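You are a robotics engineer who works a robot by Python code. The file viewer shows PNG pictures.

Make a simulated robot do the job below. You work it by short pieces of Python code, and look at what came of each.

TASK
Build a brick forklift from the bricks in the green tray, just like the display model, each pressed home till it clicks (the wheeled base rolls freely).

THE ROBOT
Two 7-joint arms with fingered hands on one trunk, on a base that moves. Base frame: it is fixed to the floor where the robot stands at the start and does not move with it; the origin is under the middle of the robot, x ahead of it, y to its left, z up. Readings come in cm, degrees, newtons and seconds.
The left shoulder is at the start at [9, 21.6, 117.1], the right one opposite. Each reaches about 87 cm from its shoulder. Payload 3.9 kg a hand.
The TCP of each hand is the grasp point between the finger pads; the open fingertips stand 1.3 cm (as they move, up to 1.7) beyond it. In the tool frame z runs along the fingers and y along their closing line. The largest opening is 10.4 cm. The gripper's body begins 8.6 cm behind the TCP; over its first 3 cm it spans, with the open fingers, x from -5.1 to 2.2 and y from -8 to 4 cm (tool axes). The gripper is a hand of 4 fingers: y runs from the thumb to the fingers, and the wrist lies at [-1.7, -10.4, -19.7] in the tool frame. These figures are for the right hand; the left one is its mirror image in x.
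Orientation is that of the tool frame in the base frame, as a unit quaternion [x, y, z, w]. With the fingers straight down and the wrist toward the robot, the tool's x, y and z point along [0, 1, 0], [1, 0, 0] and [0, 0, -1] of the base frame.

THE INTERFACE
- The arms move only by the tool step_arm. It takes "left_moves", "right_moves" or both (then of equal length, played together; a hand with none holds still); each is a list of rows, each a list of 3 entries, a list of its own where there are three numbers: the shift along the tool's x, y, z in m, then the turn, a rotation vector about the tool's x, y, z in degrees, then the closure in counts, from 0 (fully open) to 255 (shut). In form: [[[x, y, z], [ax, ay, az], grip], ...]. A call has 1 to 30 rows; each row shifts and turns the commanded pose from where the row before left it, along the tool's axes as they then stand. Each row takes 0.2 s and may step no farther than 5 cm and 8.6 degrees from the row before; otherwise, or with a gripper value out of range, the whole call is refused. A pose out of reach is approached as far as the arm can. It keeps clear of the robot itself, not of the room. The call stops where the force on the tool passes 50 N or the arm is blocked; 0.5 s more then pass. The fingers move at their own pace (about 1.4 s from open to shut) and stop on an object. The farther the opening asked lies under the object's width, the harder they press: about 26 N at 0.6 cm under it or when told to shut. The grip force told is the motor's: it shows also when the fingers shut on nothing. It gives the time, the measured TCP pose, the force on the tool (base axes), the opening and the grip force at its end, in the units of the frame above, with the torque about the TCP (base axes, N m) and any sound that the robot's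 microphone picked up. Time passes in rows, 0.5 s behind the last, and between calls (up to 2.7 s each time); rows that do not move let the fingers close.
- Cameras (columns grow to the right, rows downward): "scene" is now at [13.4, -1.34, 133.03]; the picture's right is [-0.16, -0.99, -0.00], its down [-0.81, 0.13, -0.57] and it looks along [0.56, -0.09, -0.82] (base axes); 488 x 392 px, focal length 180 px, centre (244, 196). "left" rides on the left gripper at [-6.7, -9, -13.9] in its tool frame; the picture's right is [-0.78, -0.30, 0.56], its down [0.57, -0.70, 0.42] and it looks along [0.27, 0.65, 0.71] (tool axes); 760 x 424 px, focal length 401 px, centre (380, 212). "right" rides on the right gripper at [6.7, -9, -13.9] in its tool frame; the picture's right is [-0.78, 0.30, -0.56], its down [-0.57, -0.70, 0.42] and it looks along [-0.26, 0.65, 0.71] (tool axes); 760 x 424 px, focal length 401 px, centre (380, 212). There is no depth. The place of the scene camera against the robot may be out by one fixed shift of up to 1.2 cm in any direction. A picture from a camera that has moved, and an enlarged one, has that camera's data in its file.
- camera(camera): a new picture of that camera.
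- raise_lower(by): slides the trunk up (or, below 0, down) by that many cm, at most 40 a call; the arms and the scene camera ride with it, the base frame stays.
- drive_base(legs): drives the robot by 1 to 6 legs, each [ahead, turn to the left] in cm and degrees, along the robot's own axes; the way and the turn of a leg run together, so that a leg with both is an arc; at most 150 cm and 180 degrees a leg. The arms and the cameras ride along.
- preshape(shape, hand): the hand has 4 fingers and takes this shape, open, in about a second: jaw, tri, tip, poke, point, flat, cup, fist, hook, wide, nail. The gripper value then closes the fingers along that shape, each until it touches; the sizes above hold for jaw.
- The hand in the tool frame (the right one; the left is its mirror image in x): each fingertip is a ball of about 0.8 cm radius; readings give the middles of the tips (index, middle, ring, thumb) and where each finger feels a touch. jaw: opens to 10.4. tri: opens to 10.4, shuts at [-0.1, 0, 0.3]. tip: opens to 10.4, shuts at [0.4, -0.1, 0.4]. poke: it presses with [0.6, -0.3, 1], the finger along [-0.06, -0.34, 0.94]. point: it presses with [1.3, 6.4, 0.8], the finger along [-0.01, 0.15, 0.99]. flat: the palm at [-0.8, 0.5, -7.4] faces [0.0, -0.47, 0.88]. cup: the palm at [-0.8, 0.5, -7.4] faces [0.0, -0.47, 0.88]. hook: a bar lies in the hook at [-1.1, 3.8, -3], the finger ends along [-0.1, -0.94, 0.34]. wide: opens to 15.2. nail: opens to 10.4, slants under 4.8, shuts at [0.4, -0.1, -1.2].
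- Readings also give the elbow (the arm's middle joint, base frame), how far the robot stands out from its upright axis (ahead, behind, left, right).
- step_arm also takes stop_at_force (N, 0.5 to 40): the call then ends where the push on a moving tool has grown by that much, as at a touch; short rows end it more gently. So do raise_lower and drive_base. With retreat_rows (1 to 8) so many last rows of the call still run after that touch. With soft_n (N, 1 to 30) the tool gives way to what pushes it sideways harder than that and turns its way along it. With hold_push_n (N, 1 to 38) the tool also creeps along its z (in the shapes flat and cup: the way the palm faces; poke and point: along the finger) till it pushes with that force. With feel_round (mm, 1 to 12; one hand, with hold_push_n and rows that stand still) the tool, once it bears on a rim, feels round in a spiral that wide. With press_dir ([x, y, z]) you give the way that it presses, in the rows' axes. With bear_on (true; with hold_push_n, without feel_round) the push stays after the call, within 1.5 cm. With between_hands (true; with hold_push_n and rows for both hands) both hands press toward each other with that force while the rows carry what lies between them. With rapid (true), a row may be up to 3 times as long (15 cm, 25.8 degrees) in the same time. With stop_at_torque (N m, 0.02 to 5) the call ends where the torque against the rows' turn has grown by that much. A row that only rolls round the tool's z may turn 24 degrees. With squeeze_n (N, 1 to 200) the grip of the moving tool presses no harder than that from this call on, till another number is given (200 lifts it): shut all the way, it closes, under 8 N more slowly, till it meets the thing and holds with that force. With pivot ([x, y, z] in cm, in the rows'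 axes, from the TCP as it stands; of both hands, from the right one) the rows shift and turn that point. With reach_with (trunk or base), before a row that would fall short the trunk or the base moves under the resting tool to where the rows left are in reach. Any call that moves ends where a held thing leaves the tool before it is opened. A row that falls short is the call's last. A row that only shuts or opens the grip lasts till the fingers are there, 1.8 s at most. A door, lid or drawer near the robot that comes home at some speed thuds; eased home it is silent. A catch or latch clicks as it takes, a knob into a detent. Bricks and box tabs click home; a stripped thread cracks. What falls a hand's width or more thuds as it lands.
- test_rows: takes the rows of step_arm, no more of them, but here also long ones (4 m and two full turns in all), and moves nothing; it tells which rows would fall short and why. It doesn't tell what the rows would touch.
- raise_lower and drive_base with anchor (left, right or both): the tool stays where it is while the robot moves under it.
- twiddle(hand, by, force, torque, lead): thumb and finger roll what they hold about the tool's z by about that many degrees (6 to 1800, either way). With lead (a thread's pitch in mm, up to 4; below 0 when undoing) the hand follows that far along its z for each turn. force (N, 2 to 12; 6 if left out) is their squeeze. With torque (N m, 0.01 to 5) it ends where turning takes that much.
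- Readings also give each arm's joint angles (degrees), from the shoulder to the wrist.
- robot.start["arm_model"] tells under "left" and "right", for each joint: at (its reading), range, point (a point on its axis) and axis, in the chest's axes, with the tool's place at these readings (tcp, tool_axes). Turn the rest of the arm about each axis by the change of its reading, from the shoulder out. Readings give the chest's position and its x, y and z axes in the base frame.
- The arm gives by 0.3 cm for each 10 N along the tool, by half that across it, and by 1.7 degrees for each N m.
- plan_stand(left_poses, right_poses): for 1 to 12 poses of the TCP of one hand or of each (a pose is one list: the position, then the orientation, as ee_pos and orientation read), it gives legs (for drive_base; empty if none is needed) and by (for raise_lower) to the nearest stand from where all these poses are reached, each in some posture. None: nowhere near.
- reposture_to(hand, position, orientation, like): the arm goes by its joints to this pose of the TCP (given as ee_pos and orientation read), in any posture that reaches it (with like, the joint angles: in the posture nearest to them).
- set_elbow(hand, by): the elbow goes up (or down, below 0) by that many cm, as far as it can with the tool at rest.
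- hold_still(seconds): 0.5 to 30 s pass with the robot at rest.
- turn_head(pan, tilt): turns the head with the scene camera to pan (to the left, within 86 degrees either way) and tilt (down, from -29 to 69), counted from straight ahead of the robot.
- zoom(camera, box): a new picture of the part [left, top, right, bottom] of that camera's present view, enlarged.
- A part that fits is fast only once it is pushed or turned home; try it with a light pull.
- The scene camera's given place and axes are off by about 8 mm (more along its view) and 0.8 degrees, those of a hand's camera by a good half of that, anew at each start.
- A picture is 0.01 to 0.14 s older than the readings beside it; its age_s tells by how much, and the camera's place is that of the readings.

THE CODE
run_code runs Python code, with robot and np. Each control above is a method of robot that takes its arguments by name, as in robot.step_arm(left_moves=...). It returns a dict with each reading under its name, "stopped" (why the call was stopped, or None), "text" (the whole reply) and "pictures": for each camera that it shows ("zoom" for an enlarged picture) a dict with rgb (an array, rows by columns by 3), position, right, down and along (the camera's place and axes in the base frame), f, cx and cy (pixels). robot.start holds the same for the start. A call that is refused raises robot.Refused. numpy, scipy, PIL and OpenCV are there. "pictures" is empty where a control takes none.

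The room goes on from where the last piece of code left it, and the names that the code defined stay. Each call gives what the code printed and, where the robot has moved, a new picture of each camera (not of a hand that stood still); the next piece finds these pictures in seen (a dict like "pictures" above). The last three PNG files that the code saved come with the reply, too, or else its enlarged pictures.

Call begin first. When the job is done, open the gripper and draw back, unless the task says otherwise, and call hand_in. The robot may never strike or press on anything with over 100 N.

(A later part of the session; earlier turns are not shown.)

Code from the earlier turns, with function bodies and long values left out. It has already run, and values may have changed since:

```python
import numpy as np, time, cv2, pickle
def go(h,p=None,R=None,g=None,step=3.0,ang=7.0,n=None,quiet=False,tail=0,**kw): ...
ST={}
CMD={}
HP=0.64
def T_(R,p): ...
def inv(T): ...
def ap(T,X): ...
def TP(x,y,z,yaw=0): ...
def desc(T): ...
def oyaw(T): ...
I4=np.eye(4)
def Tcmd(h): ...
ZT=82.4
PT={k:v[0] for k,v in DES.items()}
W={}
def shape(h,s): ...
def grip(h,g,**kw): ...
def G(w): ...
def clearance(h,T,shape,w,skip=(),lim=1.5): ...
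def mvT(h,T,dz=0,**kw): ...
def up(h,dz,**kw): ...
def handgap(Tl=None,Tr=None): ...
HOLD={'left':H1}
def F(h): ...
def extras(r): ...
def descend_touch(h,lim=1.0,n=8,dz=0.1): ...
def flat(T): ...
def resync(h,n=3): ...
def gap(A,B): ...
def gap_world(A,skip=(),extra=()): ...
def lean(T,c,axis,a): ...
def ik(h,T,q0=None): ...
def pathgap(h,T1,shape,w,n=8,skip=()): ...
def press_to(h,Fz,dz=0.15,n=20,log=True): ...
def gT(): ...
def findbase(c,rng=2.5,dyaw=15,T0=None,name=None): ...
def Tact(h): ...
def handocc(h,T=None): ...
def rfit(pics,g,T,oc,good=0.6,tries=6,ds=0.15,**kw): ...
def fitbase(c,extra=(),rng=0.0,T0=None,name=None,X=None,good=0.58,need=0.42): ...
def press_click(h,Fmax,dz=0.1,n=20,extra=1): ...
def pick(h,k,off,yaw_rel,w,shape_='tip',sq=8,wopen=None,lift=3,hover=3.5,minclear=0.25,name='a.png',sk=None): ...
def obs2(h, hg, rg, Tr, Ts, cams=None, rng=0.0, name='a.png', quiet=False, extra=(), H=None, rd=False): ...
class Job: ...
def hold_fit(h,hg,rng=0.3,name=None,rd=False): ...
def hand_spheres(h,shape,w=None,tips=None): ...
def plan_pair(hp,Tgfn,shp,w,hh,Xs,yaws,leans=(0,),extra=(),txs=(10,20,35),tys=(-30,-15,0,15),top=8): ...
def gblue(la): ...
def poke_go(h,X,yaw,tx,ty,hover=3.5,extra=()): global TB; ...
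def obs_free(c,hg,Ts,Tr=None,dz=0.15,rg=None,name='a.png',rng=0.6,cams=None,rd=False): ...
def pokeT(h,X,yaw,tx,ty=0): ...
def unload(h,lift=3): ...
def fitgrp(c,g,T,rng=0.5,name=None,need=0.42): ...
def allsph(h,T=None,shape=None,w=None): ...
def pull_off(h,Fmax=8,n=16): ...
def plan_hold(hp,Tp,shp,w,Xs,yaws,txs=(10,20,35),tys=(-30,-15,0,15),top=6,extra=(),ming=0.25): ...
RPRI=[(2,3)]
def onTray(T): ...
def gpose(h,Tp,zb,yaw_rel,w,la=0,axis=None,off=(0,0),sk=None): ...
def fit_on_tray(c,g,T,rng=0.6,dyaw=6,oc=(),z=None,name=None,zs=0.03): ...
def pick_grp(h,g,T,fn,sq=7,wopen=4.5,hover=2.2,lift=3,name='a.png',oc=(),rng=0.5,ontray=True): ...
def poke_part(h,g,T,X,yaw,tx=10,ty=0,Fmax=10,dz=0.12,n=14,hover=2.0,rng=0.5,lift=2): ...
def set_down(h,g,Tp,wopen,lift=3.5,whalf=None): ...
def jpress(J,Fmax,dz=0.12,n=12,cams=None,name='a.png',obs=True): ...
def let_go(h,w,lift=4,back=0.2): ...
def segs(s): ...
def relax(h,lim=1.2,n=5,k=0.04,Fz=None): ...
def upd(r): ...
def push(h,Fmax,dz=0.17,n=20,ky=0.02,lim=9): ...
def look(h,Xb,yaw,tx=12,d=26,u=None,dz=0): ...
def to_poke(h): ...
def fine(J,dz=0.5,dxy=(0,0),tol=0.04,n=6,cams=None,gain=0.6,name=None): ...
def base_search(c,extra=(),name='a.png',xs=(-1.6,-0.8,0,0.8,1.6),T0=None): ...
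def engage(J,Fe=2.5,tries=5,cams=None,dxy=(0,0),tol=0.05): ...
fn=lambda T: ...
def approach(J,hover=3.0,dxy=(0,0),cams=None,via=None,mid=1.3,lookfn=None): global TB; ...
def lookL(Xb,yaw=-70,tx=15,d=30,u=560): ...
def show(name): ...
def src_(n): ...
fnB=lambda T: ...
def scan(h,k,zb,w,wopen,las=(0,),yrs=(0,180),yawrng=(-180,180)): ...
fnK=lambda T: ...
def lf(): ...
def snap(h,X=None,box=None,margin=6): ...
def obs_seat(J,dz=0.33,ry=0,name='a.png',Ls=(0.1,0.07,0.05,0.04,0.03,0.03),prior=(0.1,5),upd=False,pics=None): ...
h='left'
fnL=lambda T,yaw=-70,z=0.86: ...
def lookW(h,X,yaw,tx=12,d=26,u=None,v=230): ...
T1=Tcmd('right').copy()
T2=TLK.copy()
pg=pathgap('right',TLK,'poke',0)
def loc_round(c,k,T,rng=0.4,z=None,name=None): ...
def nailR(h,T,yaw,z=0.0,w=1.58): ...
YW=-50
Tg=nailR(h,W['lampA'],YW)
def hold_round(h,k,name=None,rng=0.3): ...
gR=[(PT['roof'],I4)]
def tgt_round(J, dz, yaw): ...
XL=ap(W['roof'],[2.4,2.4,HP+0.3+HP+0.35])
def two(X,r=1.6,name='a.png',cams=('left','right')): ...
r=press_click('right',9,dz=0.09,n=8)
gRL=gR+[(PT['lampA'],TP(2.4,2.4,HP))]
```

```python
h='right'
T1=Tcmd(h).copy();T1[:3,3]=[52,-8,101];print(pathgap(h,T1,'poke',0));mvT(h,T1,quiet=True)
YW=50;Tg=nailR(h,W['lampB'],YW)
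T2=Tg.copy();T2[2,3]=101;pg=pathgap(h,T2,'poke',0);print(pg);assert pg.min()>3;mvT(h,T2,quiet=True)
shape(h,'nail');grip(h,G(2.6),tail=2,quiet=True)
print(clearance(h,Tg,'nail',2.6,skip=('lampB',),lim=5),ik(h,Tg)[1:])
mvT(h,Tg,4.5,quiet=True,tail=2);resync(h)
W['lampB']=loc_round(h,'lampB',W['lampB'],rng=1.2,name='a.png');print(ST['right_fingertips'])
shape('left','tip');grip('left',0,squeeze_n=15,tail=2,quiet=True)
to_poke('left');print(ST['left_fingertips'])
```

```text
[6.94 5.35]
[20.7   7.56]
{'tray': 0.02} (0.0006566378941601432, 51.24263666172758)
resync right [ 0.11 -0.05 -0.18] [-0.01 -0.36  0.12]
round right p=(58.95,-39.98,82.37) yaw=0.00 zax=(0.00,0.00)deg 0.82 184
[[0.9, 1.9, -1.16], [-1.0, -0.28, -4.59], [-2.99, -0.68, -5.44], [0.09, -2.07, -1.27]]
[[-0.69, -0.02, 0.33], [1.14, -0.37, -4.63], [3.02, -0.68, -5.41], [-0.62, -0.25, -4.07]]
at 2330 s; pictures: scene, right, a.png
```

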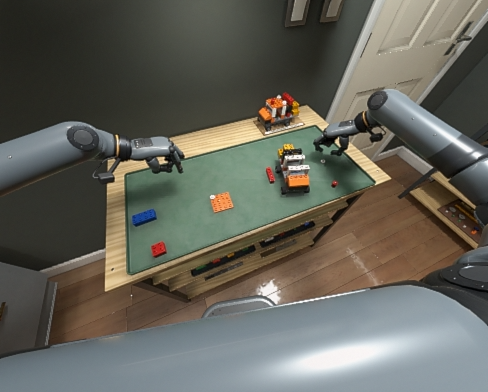

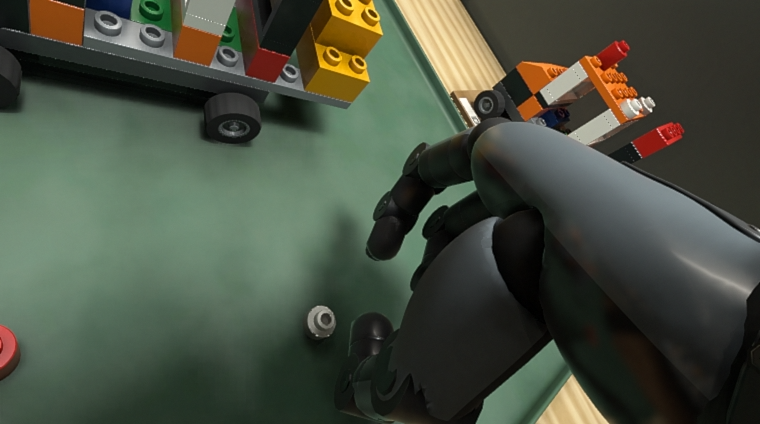

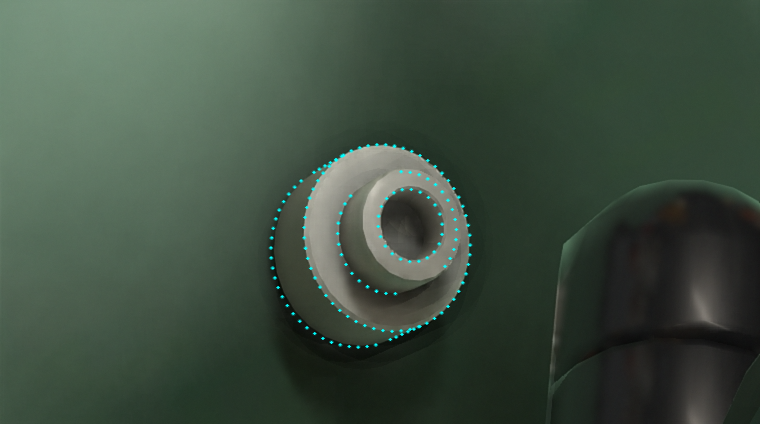

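```python
k='lampB';gL=[(PT[k],I4)]
mvT(h,nailR(h,W[k],YW),1.2,quiet=True,tail=2,step=0.8)
W[k]=loc_round(h,k,W[k])
mvT(h,nailR(h,W[k],YW),0.45,quiet=True,tail=2,step=0.4)
W[k]=loc_round(h,k,W[k])
mvT(h,nailR(h,W[k],YW),0.3,quiet=True,tail=2,step=0.4)
descend_touch(h,lim=0.6,n=8,dz=0.07);print(CMD[h][0],ST['right_touch'])
z0=CMD[h][0][2]+0.38+0.03*F(h)[2]
W[k]=loc_round(h,k,W[k],z=z0,name='a.png');print(z0,(inv(Tcmd(h))@W[k])[:3,3],ST['right_fingertips'][::3])
```

```text
round right p=(58.93,-39.92,82.37) yaw=0.00 zax=(0.00,0.00)deg 0.83 161
round right p=(58.82,-39.91,82.37) yaw=0.00 zax=(0.00,0.00)deg 0.84 160
touch after 7 F [-0.82 -0.06  2.17] M [-0.02, 0.03, 0.0] {}
[ 59.21 -40.14  81.8 ] [[0.94, 1.76, -0.4], None, None, [0.67, -1.69, -0.36]]
round right p=(58.94,-39.91,82.25) yaw=0.00 zax=(0.00,0.00)deg 0.85 180
82.24510000000005 [ 0.35 -0.   -0.45] [[0.92, 2.08, -1.26], [0.04, -2.13, -1.33]]
at 2340 s; pictures: scene, right, a.png
```

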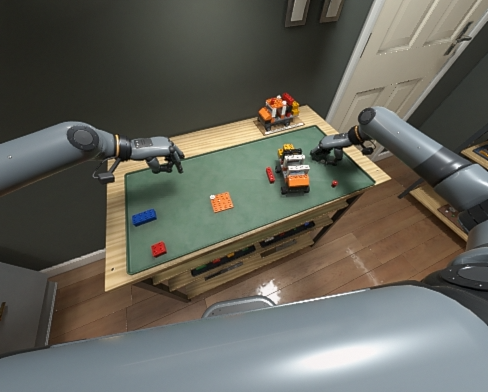

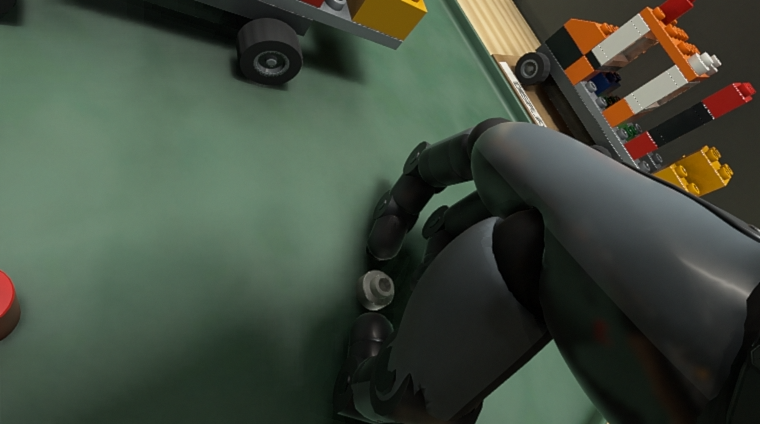

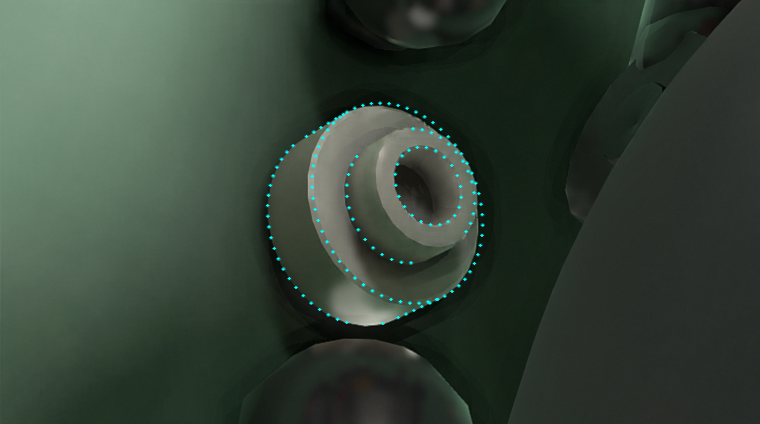

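```python
zc=CMD[h][0][2]
W[k]=loc_round(h,k,W[k],z=zc+0.38,rng=0.1)
up(h,0.2,tail=2,quiet=True)
T=nailR(h,W[k],YW);go(h,[*T[:2,3],zc+0.2],tail=2,quiet=True)
go(h,[*T[:2,3],zc+0.03],tail=3,quiet=True);print(F(h))
if F(h)[2]<1.5: descend_touch(h,lim=1.5,n=4,dz=0.05)
W[k]=loc_round(h,k,W[k],z=CMD[h][0][2]+0.38,rng=0.1);HOLD[h]=inv(Tcmd(h))@W[k];print(HOLD[h][:3,3],ST['right_touch'])
r=grip(h,255,squeeze_n=5,tail=4,quiet=True);print('w',ST[h+'_gripper_width'],F(h),ST[h+'_touch'])
r=up(h,0.8,step=0.4,tail=3,quiet=True);print('w',ST[h+'_gripper_width'],F(h),ST[h+'_touch'],r['stopped'])
HOLD[h]=TP(0,0,0.3)@HOLD[h];hold_round(h,k,name='a.png');
```

```text
round right p=(58.98,-39.90,82.18) yaw=0.00 zax=(0.00,0.00)deg 0.86 180
[-0.3  -0.1   0.14]
touch after 2 F [-0.09  0.25  3.24] M [0.04, -0.01, 0.05] {}
round right p=(58.99,-39.98,82.11) yaw=0.00 zax=(0.00,0.00)deg 0.88 173
[ 0.38 -0.14 -0.38] [[1.13, 1.67, -0.38], None, None, [0.61, -1.58, -0.42]]
w 1.18 [0.39 0.47 2.28] [[0.58, 0.58, -0.78], None, None, [0.32, -0.97, -1.0]]
w 1.04 [-0.07  0.08  0.14] [[0.51, 0.45, -0.59], None, None, [0.2, -1.11, -0.58]] None
hold [ 0.35 -0.14 -0.14] tilt(tool x,y) [-6.5 -6. ] z 82.67 0.89 w 1.04
at 2347 s; pictures: scene, right, a.png
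```

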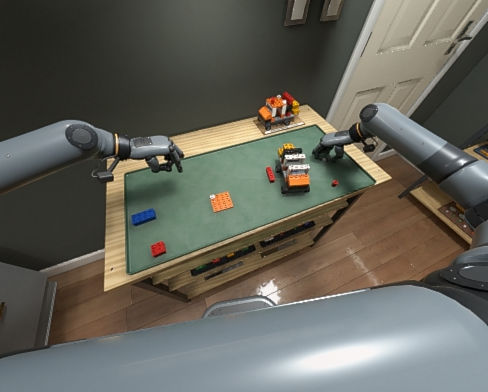

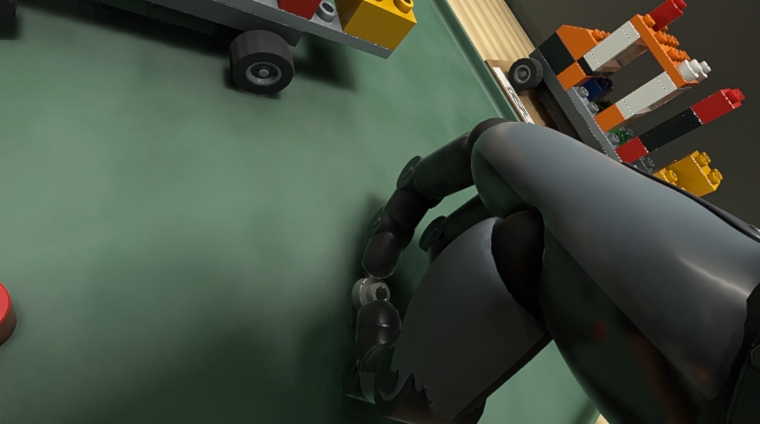

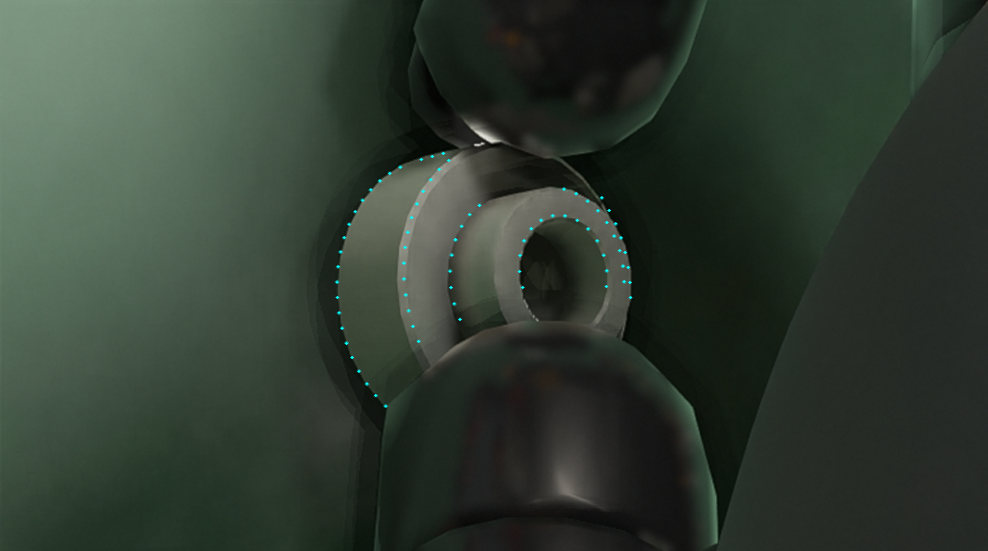

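```python
RPRI[0]=(2,2,0.15,0.05,0.05,10)
J=Job(h,gL,gRL,W['roof'],TP(2.4,-2.4,HP),syms=(0,),rd=True)
Tt=tgt_round(J,2.2,oyaw(W['roof'])+45)
TL=lookW('left',ap(W['roof'],[2.4,-2.0,1.0]),-62,20,27);print(np.round(TL[:3,3],1),handgap(TL,Tt),ik('left',TL)[1:],pathgap('left',TL,'poke',0))
up(h,2.2,step=0.5,quiet=True)
z=CMD[h][0][2]
for p in [(72,-37),(72,-14),(58,-6)]:
    T=T_(Tt[:3,:3],[*p,z]);pg=pathgap(h,T,'nail',1.0,skip=('lampB',));print(p,pg,np.round(ik(h,T)[1:],1));assert pg[0]>2 and pg[1]>1.5
    mvT(h,T,step=1.5,ang=3,quiet=True)
    print(ST[h+'_gripper_width'])
hold_round(h,k)
if handgap(TL,Tt)>2.5: mvT('left',TL,quiet=True,tail=2);resync('left')
```

```text
[52.6  9.6 91.9] 3.6 (0.008489531869631922, 17.528504360609517) [44.8   8.49]
(72, -37) [46.08  2.49] [ 0.  45.5]
0.84
(72, -14) [23.95  2.49] [ 0.  56.8]
0.84
(58, -6) [12.31  2.49] [ 0.  36.1]
0.83
hold [ 0.43 -0.21 -0.09] tilt(tool x,y) [-8.6 -7.5] z 84.8 0.94 w 0.83
resync left [ 0.06 -0.06 -0.19] [-0.01 -0.14 -0.13]
at 2361 s; pictures: scene, right, left, 3462_zoom.png
```

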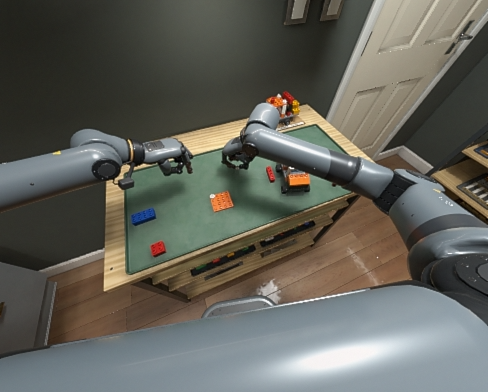

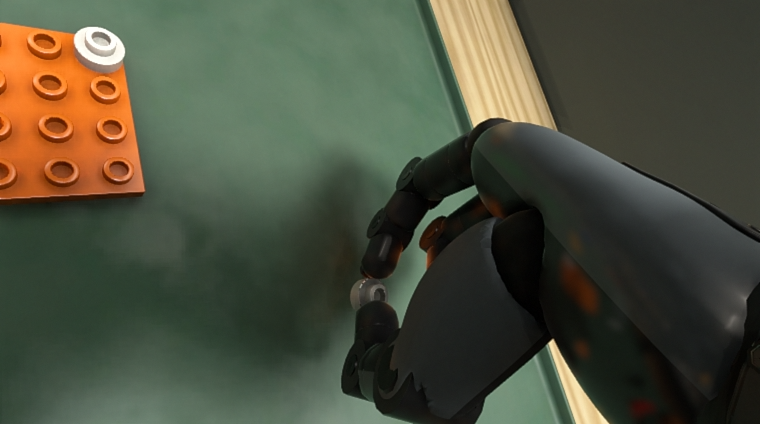

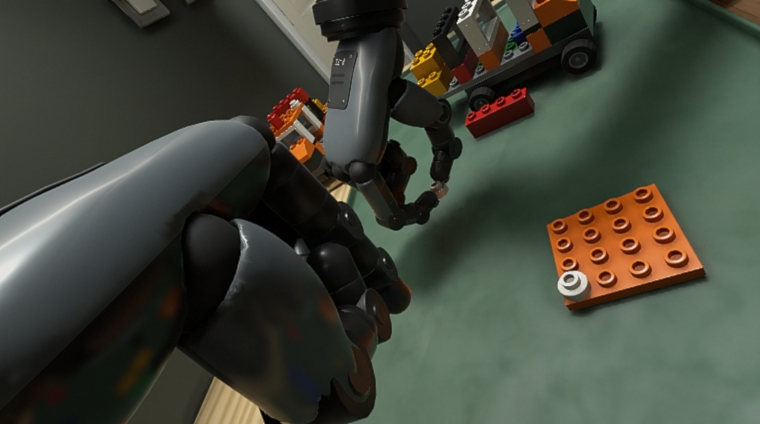

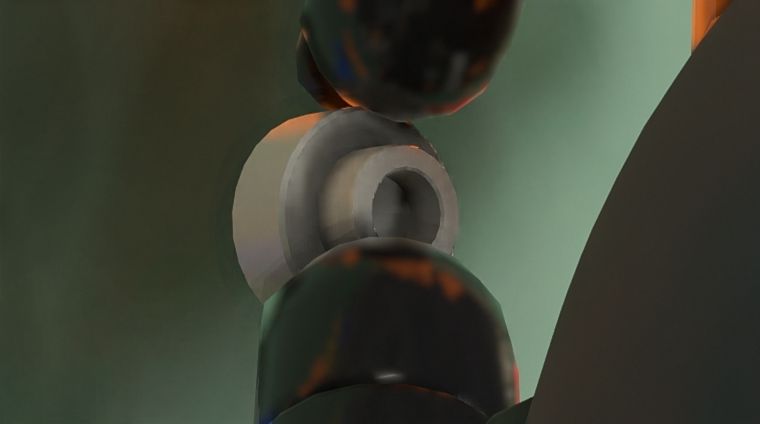

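```python
C2=['right','left']
Tt=tgt_round(J,2.0,oyaw(W['roof'])+45);print(desc(Tt),pathgap(h,Tt,'nail',1.0,skip=('lampB',)))
mvT(h,Tt,step=1.2,ang=3,quiet=True,tail=2);resync(h)
hold_round(h,k)
W['roof'],q=fit_on_tray(h,gRL,W['roof'],rng=0.7,dyaw=4.5,zs=0.3);J.Tr=W['roof'].copy()
J.obs(cams=C2)
J.to(1.0,rot=True);J.obs(cams=C2,name='a.png')
```

```text
p=(49.00,-0.82,84.98) yaw=145.93 zax=(2.78,-11.01)deg [3.24 1.65]
resync right [0.17 0.04 0.12] [ 0.07  0.22 -0.1 ]
hold [ 0.39 -0.19 -0.12] tilt(tool x,y) [-9.5 -8.7] z 85.59 0.9 w 0.87
tray fit p=(45.91,1.05,82.34) yaw=10.61 zax=(0.00,0.01)deg 0.92 989
obs d=[0.018, 0.16, 2.677] rot=[1.45, -0.77, 0.01] inl=0.85 sd=[0.016, 0.018, 0.02, 1.336, 1.221, 0.01] [right ref inl=0.92 n=796] [left ref inl=0.81 n=794] p=(45.91,1.05,82.35) yaw=10.61 zax=(0.00,0.01)deg
obs d=[0.137, -0.091, 0.992] rot=[-5.04, 2.75, 0.1] inl=0.89 sd=[0.015, 0.02, 0.019, 1.373, 1.021, 0.01] [right ref inl=0.92 n=759] [left ref inl=0.82 n=736] p=(45.77,1.14,82.36) yaw=10.57 zax=(0.01,0.01)deg
at 2367 s; pictures: scene, right, a.png
```

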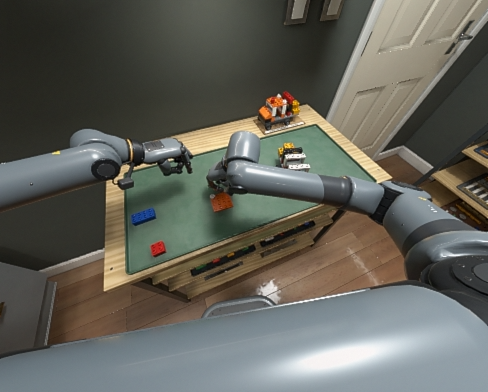

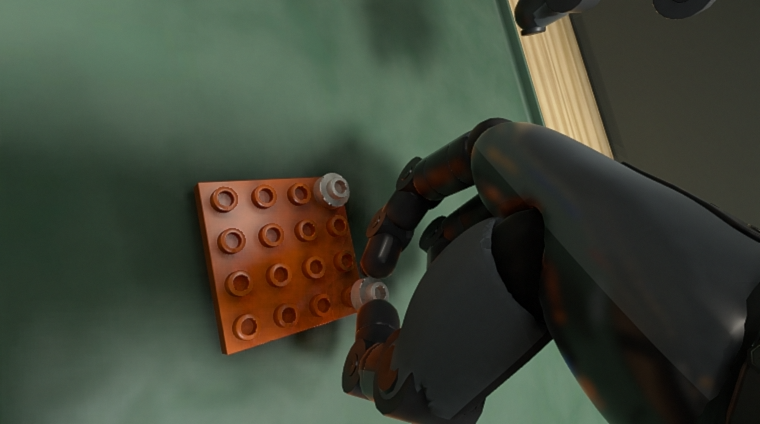

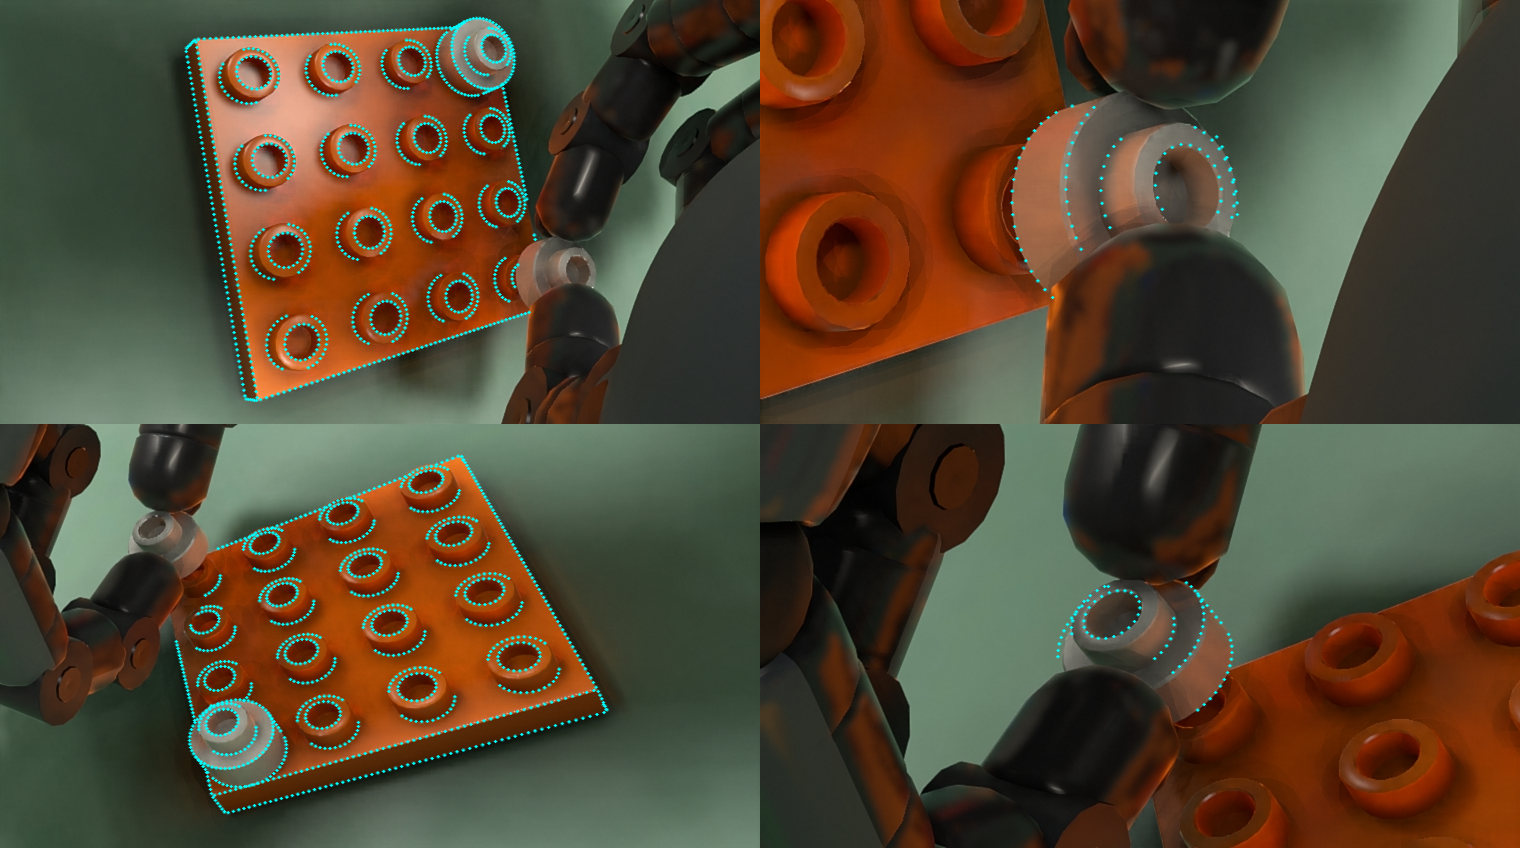

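```python
J.obs(cams=C2)
J.to(0.7,rot=np.abs(J.a[:2]).max()>3);J.obs(cams=C2);print(desc(Tcmd(h)),clearance(h,TP(0,0,-0.4)@Tcmd(h),'nail',1.0,skip=('lampB',)))
print(engage(J,Fe=1.3,tries=1,cams=C2));print(ST['right_touch'])
```

```text
obs d=[0.136, -0.092, 0.984] rot=[-4.62, 2.97, 0.1] inl=0.87 sd=[0.015, 0.02, 0.019, 1.41, 1.019, 0.01] [right ref inl=0.92 n=760] [left ref inl=0.82 n=736] p=(45.77,1.14,82.36) yaw=10.57 zax=(0.01,0.02)deg
obs d=[-0.046, 0.05, 0.736] rot=[-2.96, 1.27, 0.02] inl=0.9 sd=[0.016, 0.021, 0.017, 1.456, 1.058, 0.01] [right ref inl=0.89 n=736] [left ref inl=0.81 n=724] p=(45.83,1.12,82.35) yaw=10.41 zax=(0.02,0.02)deg
p=(49.04,-0.87,83.55) yaw=145.19 zax=(4.08,-7.48)deg {'roof': -0.03, 'tray': 0.94}
obs d=[-0.039, 0.042, 0.543] rot=[-2.11, 1.11, 0.02] inl=0.89 sd=[0.016, 0.02, 0.018, 1.485, 1.111, 0.01] [right ref inl=0.88 n=728] [left ref inl=0.81 n=717] p=(45.84,1.09,82.39) yaw=10.40 zax=(0.02,0.02)deg
obs d=[-0.068, -0.055, 0.53] rot=[-1.81, 0.9, 0.01] inl=0.9 sd=[0.017, 0.02, 0.018, 1.442, 1.141, 0.01] [right ref inl=0.9 n=728] [left ref inl=0.82 n=718] p=(45.88,1.17,82.34) yaw=10.40 zax=(0.02,0.02)deg
obs d=[-0.029, 0.027, 0.429] rot=[-0.99, 0.3, 0.0] inl=0.87 sd=[0.016, 0.02, 0.017, 1.415, 1.088, 0.01] [right ref inl=0.9 n=725] [left ref inl=0.83 n=719] p=(45.88,1.12,82.40) yaw=10.40 zax=(0.02,0.01)deg
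Fz [0.7, 2.1] last F [ 0.19 -0.21  2.08] M [0.02, 0.02, -0.02] []
obs d=[-0.006, 0.002, 0.354] rot=[5.1, -0.76, 0.01] inl=0.91 sd=[0.017, 0.019, 0.017, 1.383, 1.113, 0.01] [right ref inl=0.88 n=725] [left ref inl=0.82 n=717] p=(45.80,1.09,82.35) yaw=10.47 zax=(0.03,0.02)deg
True
[[0.63, 0.68, -0.66], None, None, [0.09, -1.18, -0.57]]
at 2371 s; pictures: scene, right, a.png
```

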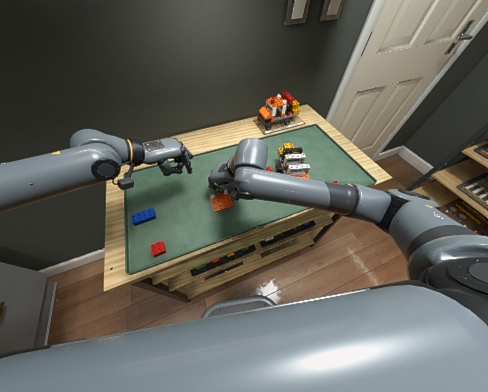

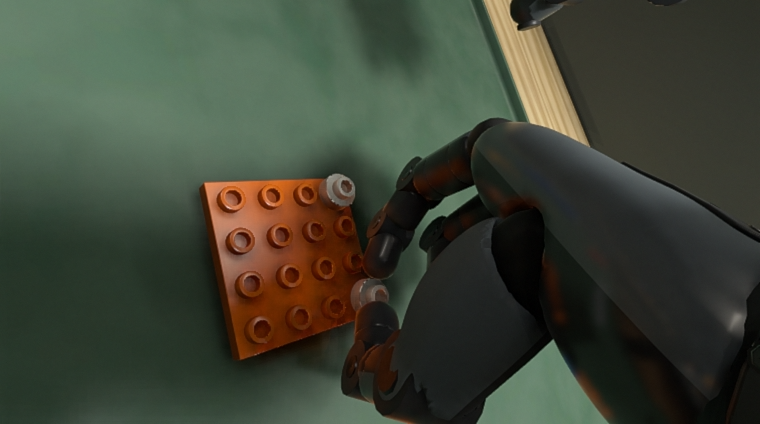

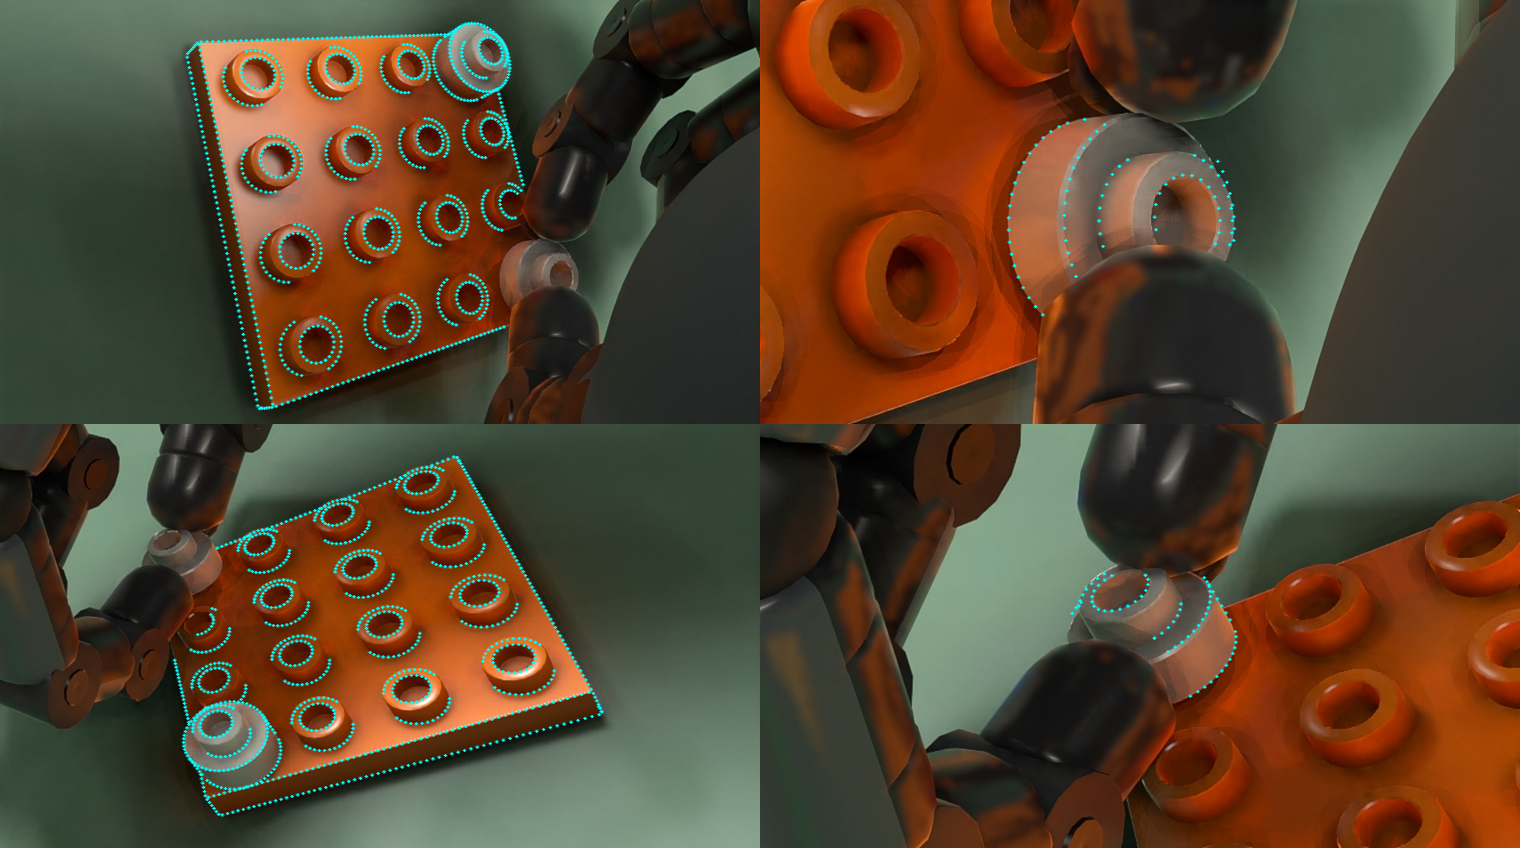

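```python
up(h,-0.04,tail=3,quiet=True);print(F(h))
grip(h,G(1.5),tail=2,quiet=True);print(ST[h+'_gripper_width'],F(h));grip(h,G(2.6),tail=3,quiet=True);print(ST[h+'_gripper_width'],F(h))
up(h,0.9,step=0.3,tail=2,quiet=True)
Tr=J.Tr.copy();Tr[2,3]=82.4
d,a,Tr=obs_free(h,gL,J.Ts,Tr=Tr,dz=0.33,rg=gRL,cams=C2,rd=True,rng=0.3)
```

```text
[ 0.18 -0.43  2.92]
1.45 [-0.04 -0.25  1.88]
2.74 [ 0.13 -0.04  0.4 ]
obs d=[0.001, 0.006, 0.351] rot=[6.27, -4.88, 0.27] inl=0.79 sd=[0.014, 0.013, 0.013, 1.021, 1.089, 0.01] [right ref inl=0.91 n=746] [left ref inl=0.81 n=742] p=(45.74,1.06,82.51) yaw=10.49 zax=(0.12,0.02)deg
at 2376 s; pictures: scene, right, a.png
```

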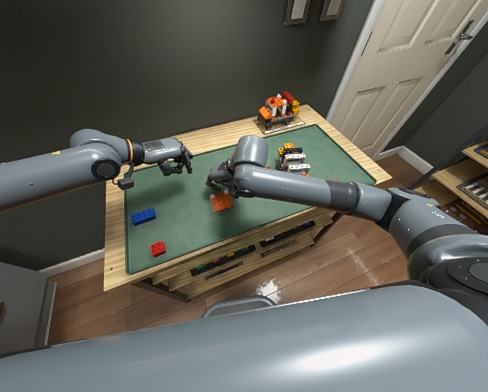

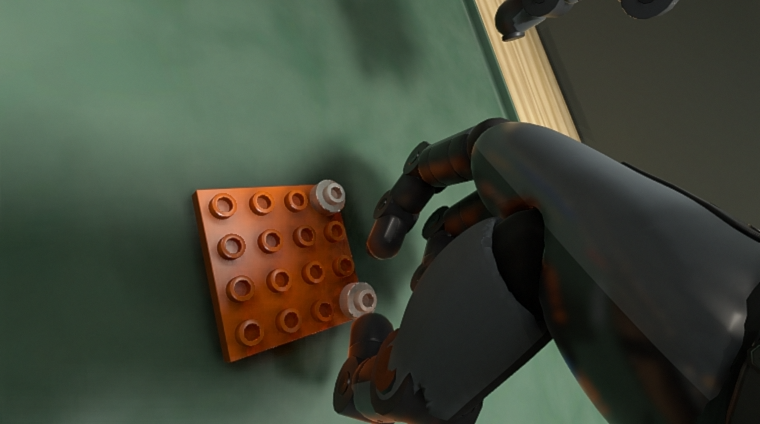

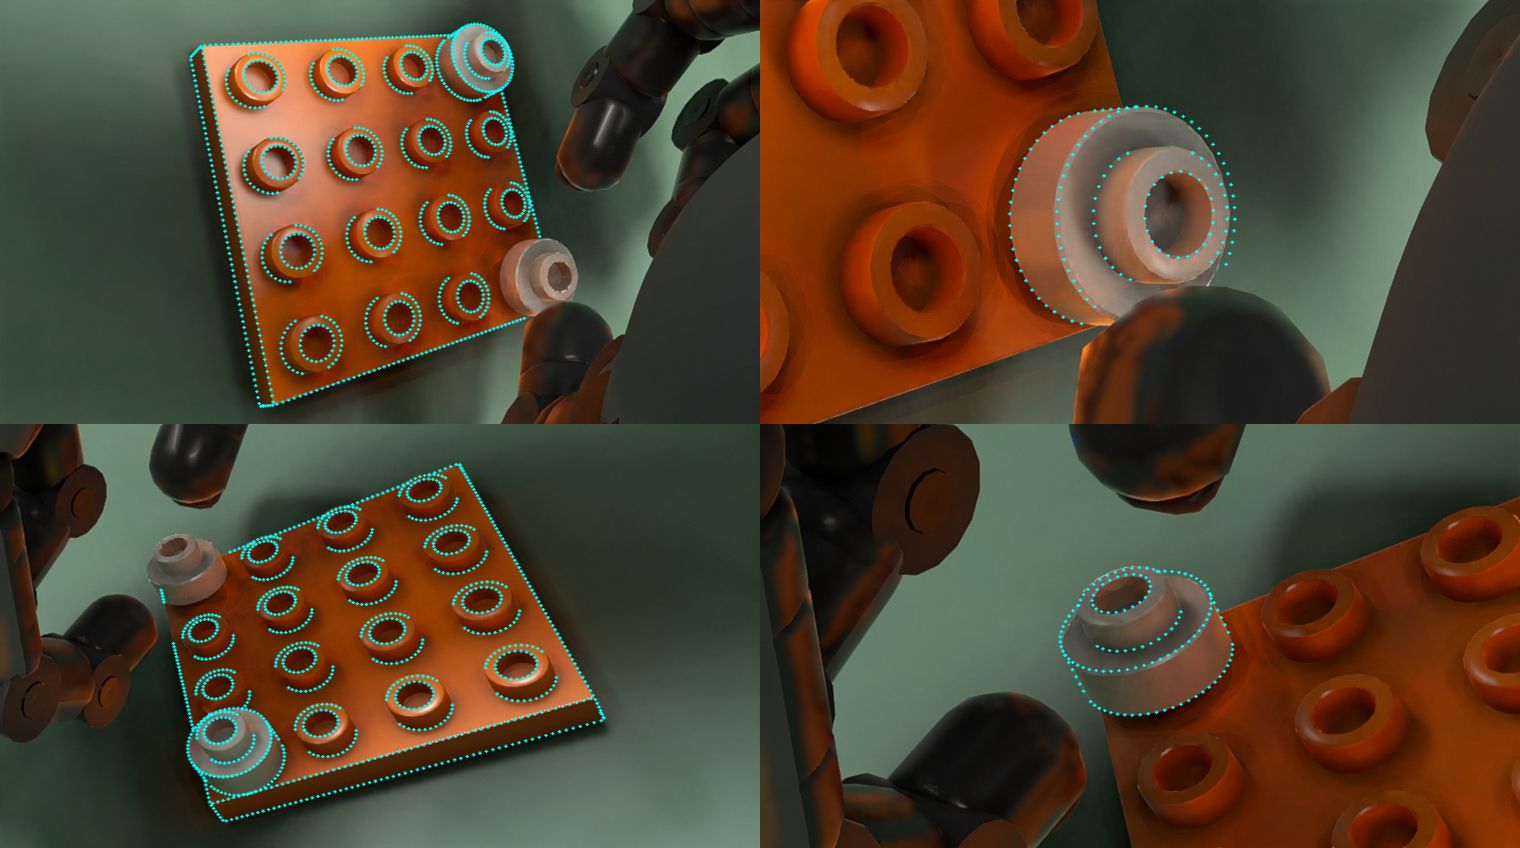

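```python
W['roof']=TP(Tr[0,3],Tr[1,3],ZT,oyaw(Tr));W.pop('lampB')
up(h,3,step=1,quiet=True)
Xr=[2.37,-2.43,HP+0.3+HP+0.37];XL=ap(W['roof'],Xr)
TR=lookW('right',XL,70,20,27);Tp=pokeT('left',XL,-50,10,0)
pg=pathgap('right',TR,'nail',2.6);print(np.round(TR[:3,3],1),ik('right',TR)[1:],pg,handgap(Tp,TR),ik('left',Tp)[1:]);assert pg.min()>2 and handgap(Tp,TR)>2
mvT('right',TR,quiet=True,tail=2)
mvT('left',Tp,2.0,quiet=True,tail=2);resync('left')
gRLL=gRL+[(PT['lampB'],TP(2.4,-2.4,HP+0.33))]
Tr_=fitgrp('left',gRLL,W['roof'],rng=0.6)
mvT('left',pokeT('left',ap(Tr_,Xr),-50,10,0),0.6,quiet=True,tail=2,step=0.5)
Tr_=fitgrp('left',gRLL,Tr_,rng=0.2)
mvT('left',pokeT('left',ap(Tr_,Xr),-50,10,0),0.15,quiet=True,tail=2,step=0.3,stop_at_force=2);print(F('left'))
descend_touch('left',lim=0.7,n=8,dz=0.07);print(ST['left_touch'])
two(XL,r=1.3)
```

```text
[53.8 -9.7 92.4] (0.0019512889740019518, 25.646468708226678) [4.38 4.64] 4.3 (0.003853265390640552, 16.279341633185552)
resync left [-0.11  0.06  0.08] [0.13 0.27 0.02]
fit left p=(45.89,0.97,82.46) yaw=10.28 zax=(0.27,-0.22)deg 0.77 624
fit left p=(45.77,0.91,82.53) yaw=10.24 zax=(0.44,-0.17)deg 0.78 600
[-0.03  0.3   0.24]
touch after 4 F [ 0.09 -0.13  2.56] M [-0.02, -0.01, 0.01] {}
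[[-0.24, 0.23, 1.05], None, None, None]
at 2389 s; pictures: scene, right, left, a.png
```

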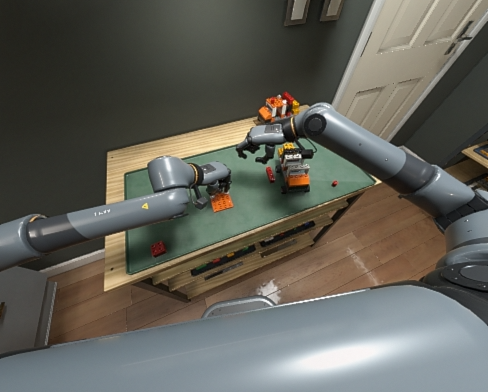

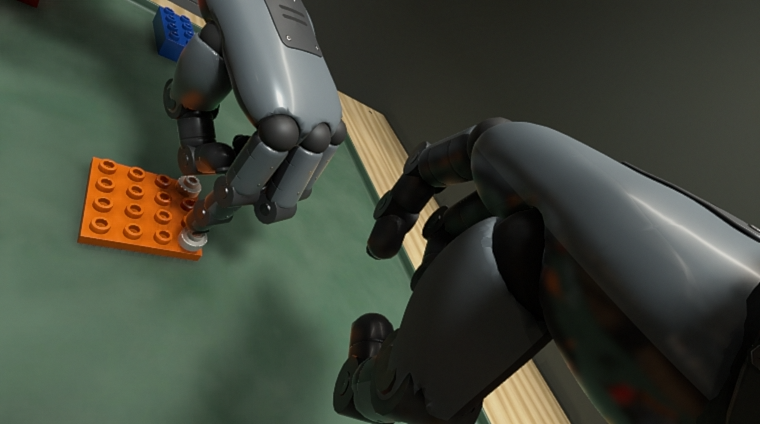

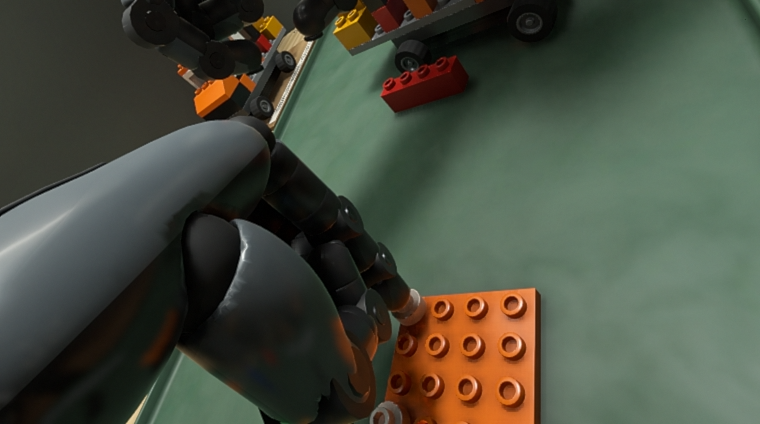

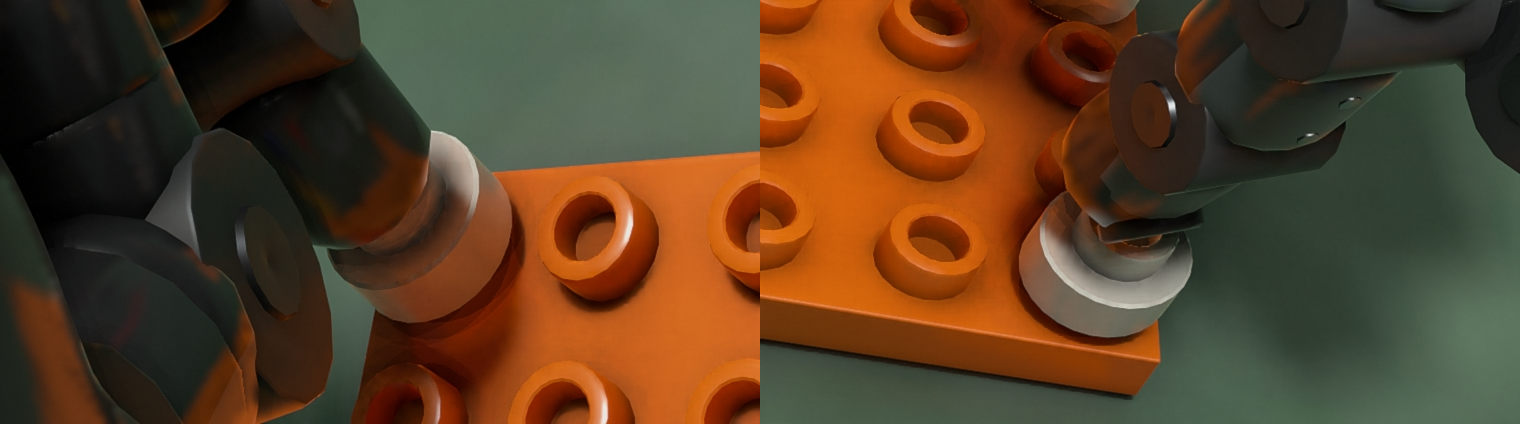

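```python
r=press_click('left',7,dz=0.09,n=7);print(r,ST['left_touch'])
two(XL,r=1.3)
```

```text
Fz [2.2, 1.3, 5.1, 6.7, 7.4] last F [-2.15  2.26  7.42] M [0.0, 0.03, -0.03] []
False [[-0.44, -0.13, 1.0], None, None, None]
at 2395 s; pictures: scene, a.png
```

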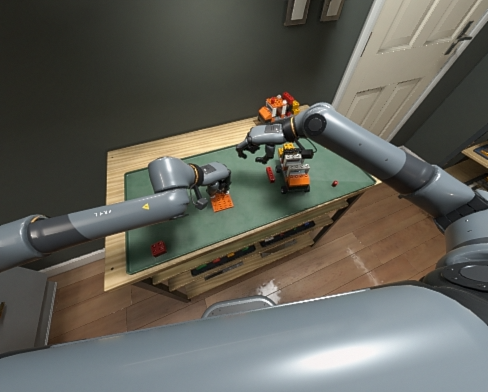

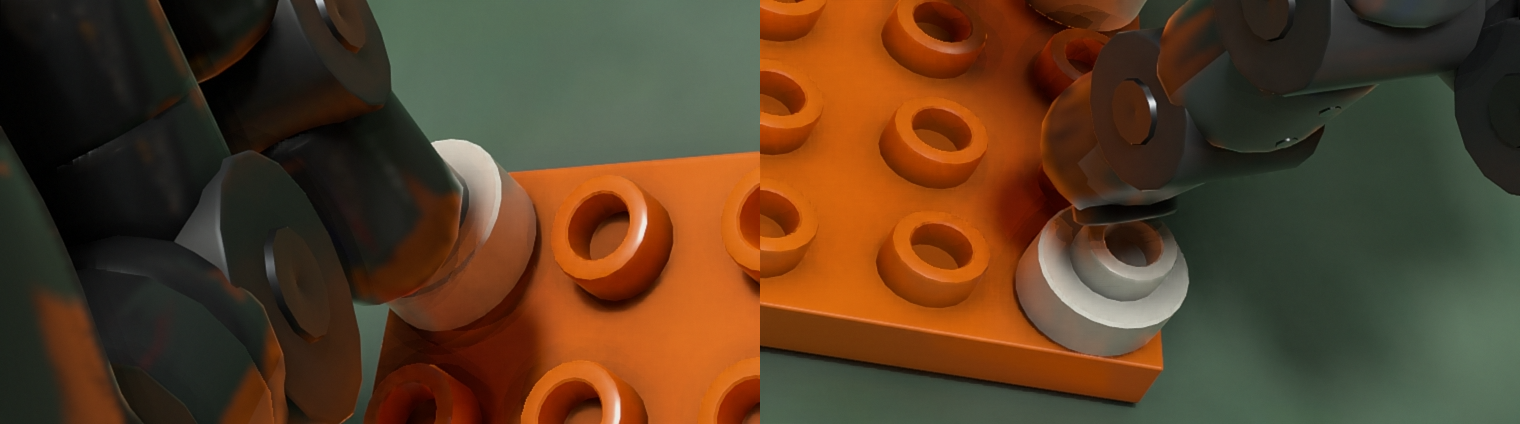

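```python
ty=CMD['left'][1][:,1].copy();ty[2]=0;ty/=np.linalg.norm(ty)
for i in range(4):
    go('left',CMD['left'][0]-ty*0.07+[0,0,0.1],tail=3,quiet=True);print(F('left'))
up('left',1.6,step=0.4,tail=2,quiet=True)
Tr=Tr_.copy()
d,a,Tr=obs_free('left',gL,J.Ts,Tr=flat(Tr_),dz=0.2,rg=gRL,cams=['left','right'],rd=True,rng=0.4)
```

```text
[-3.18  2.66  5.92]
[-3.02  0.97  5.63]
[-1.01  0.98  3.6 ]
[-0.65  0.53  1.19]
obs d=[0.01, 0.028, 0.106] rot=[6.68, 0.54, -0.03] inl=0.81 sd=[0.013, 0.014, 0.01, 1.004, 1.029, 0.01] [left ref inl=0.82 n=541] [right ref inl=0.83 n=757] p=(45.83,1.01,82.52) yaw=10.26 zax=(0.44,-0.13)deg
at 2402 s; pictures: scene, left, a.png
```

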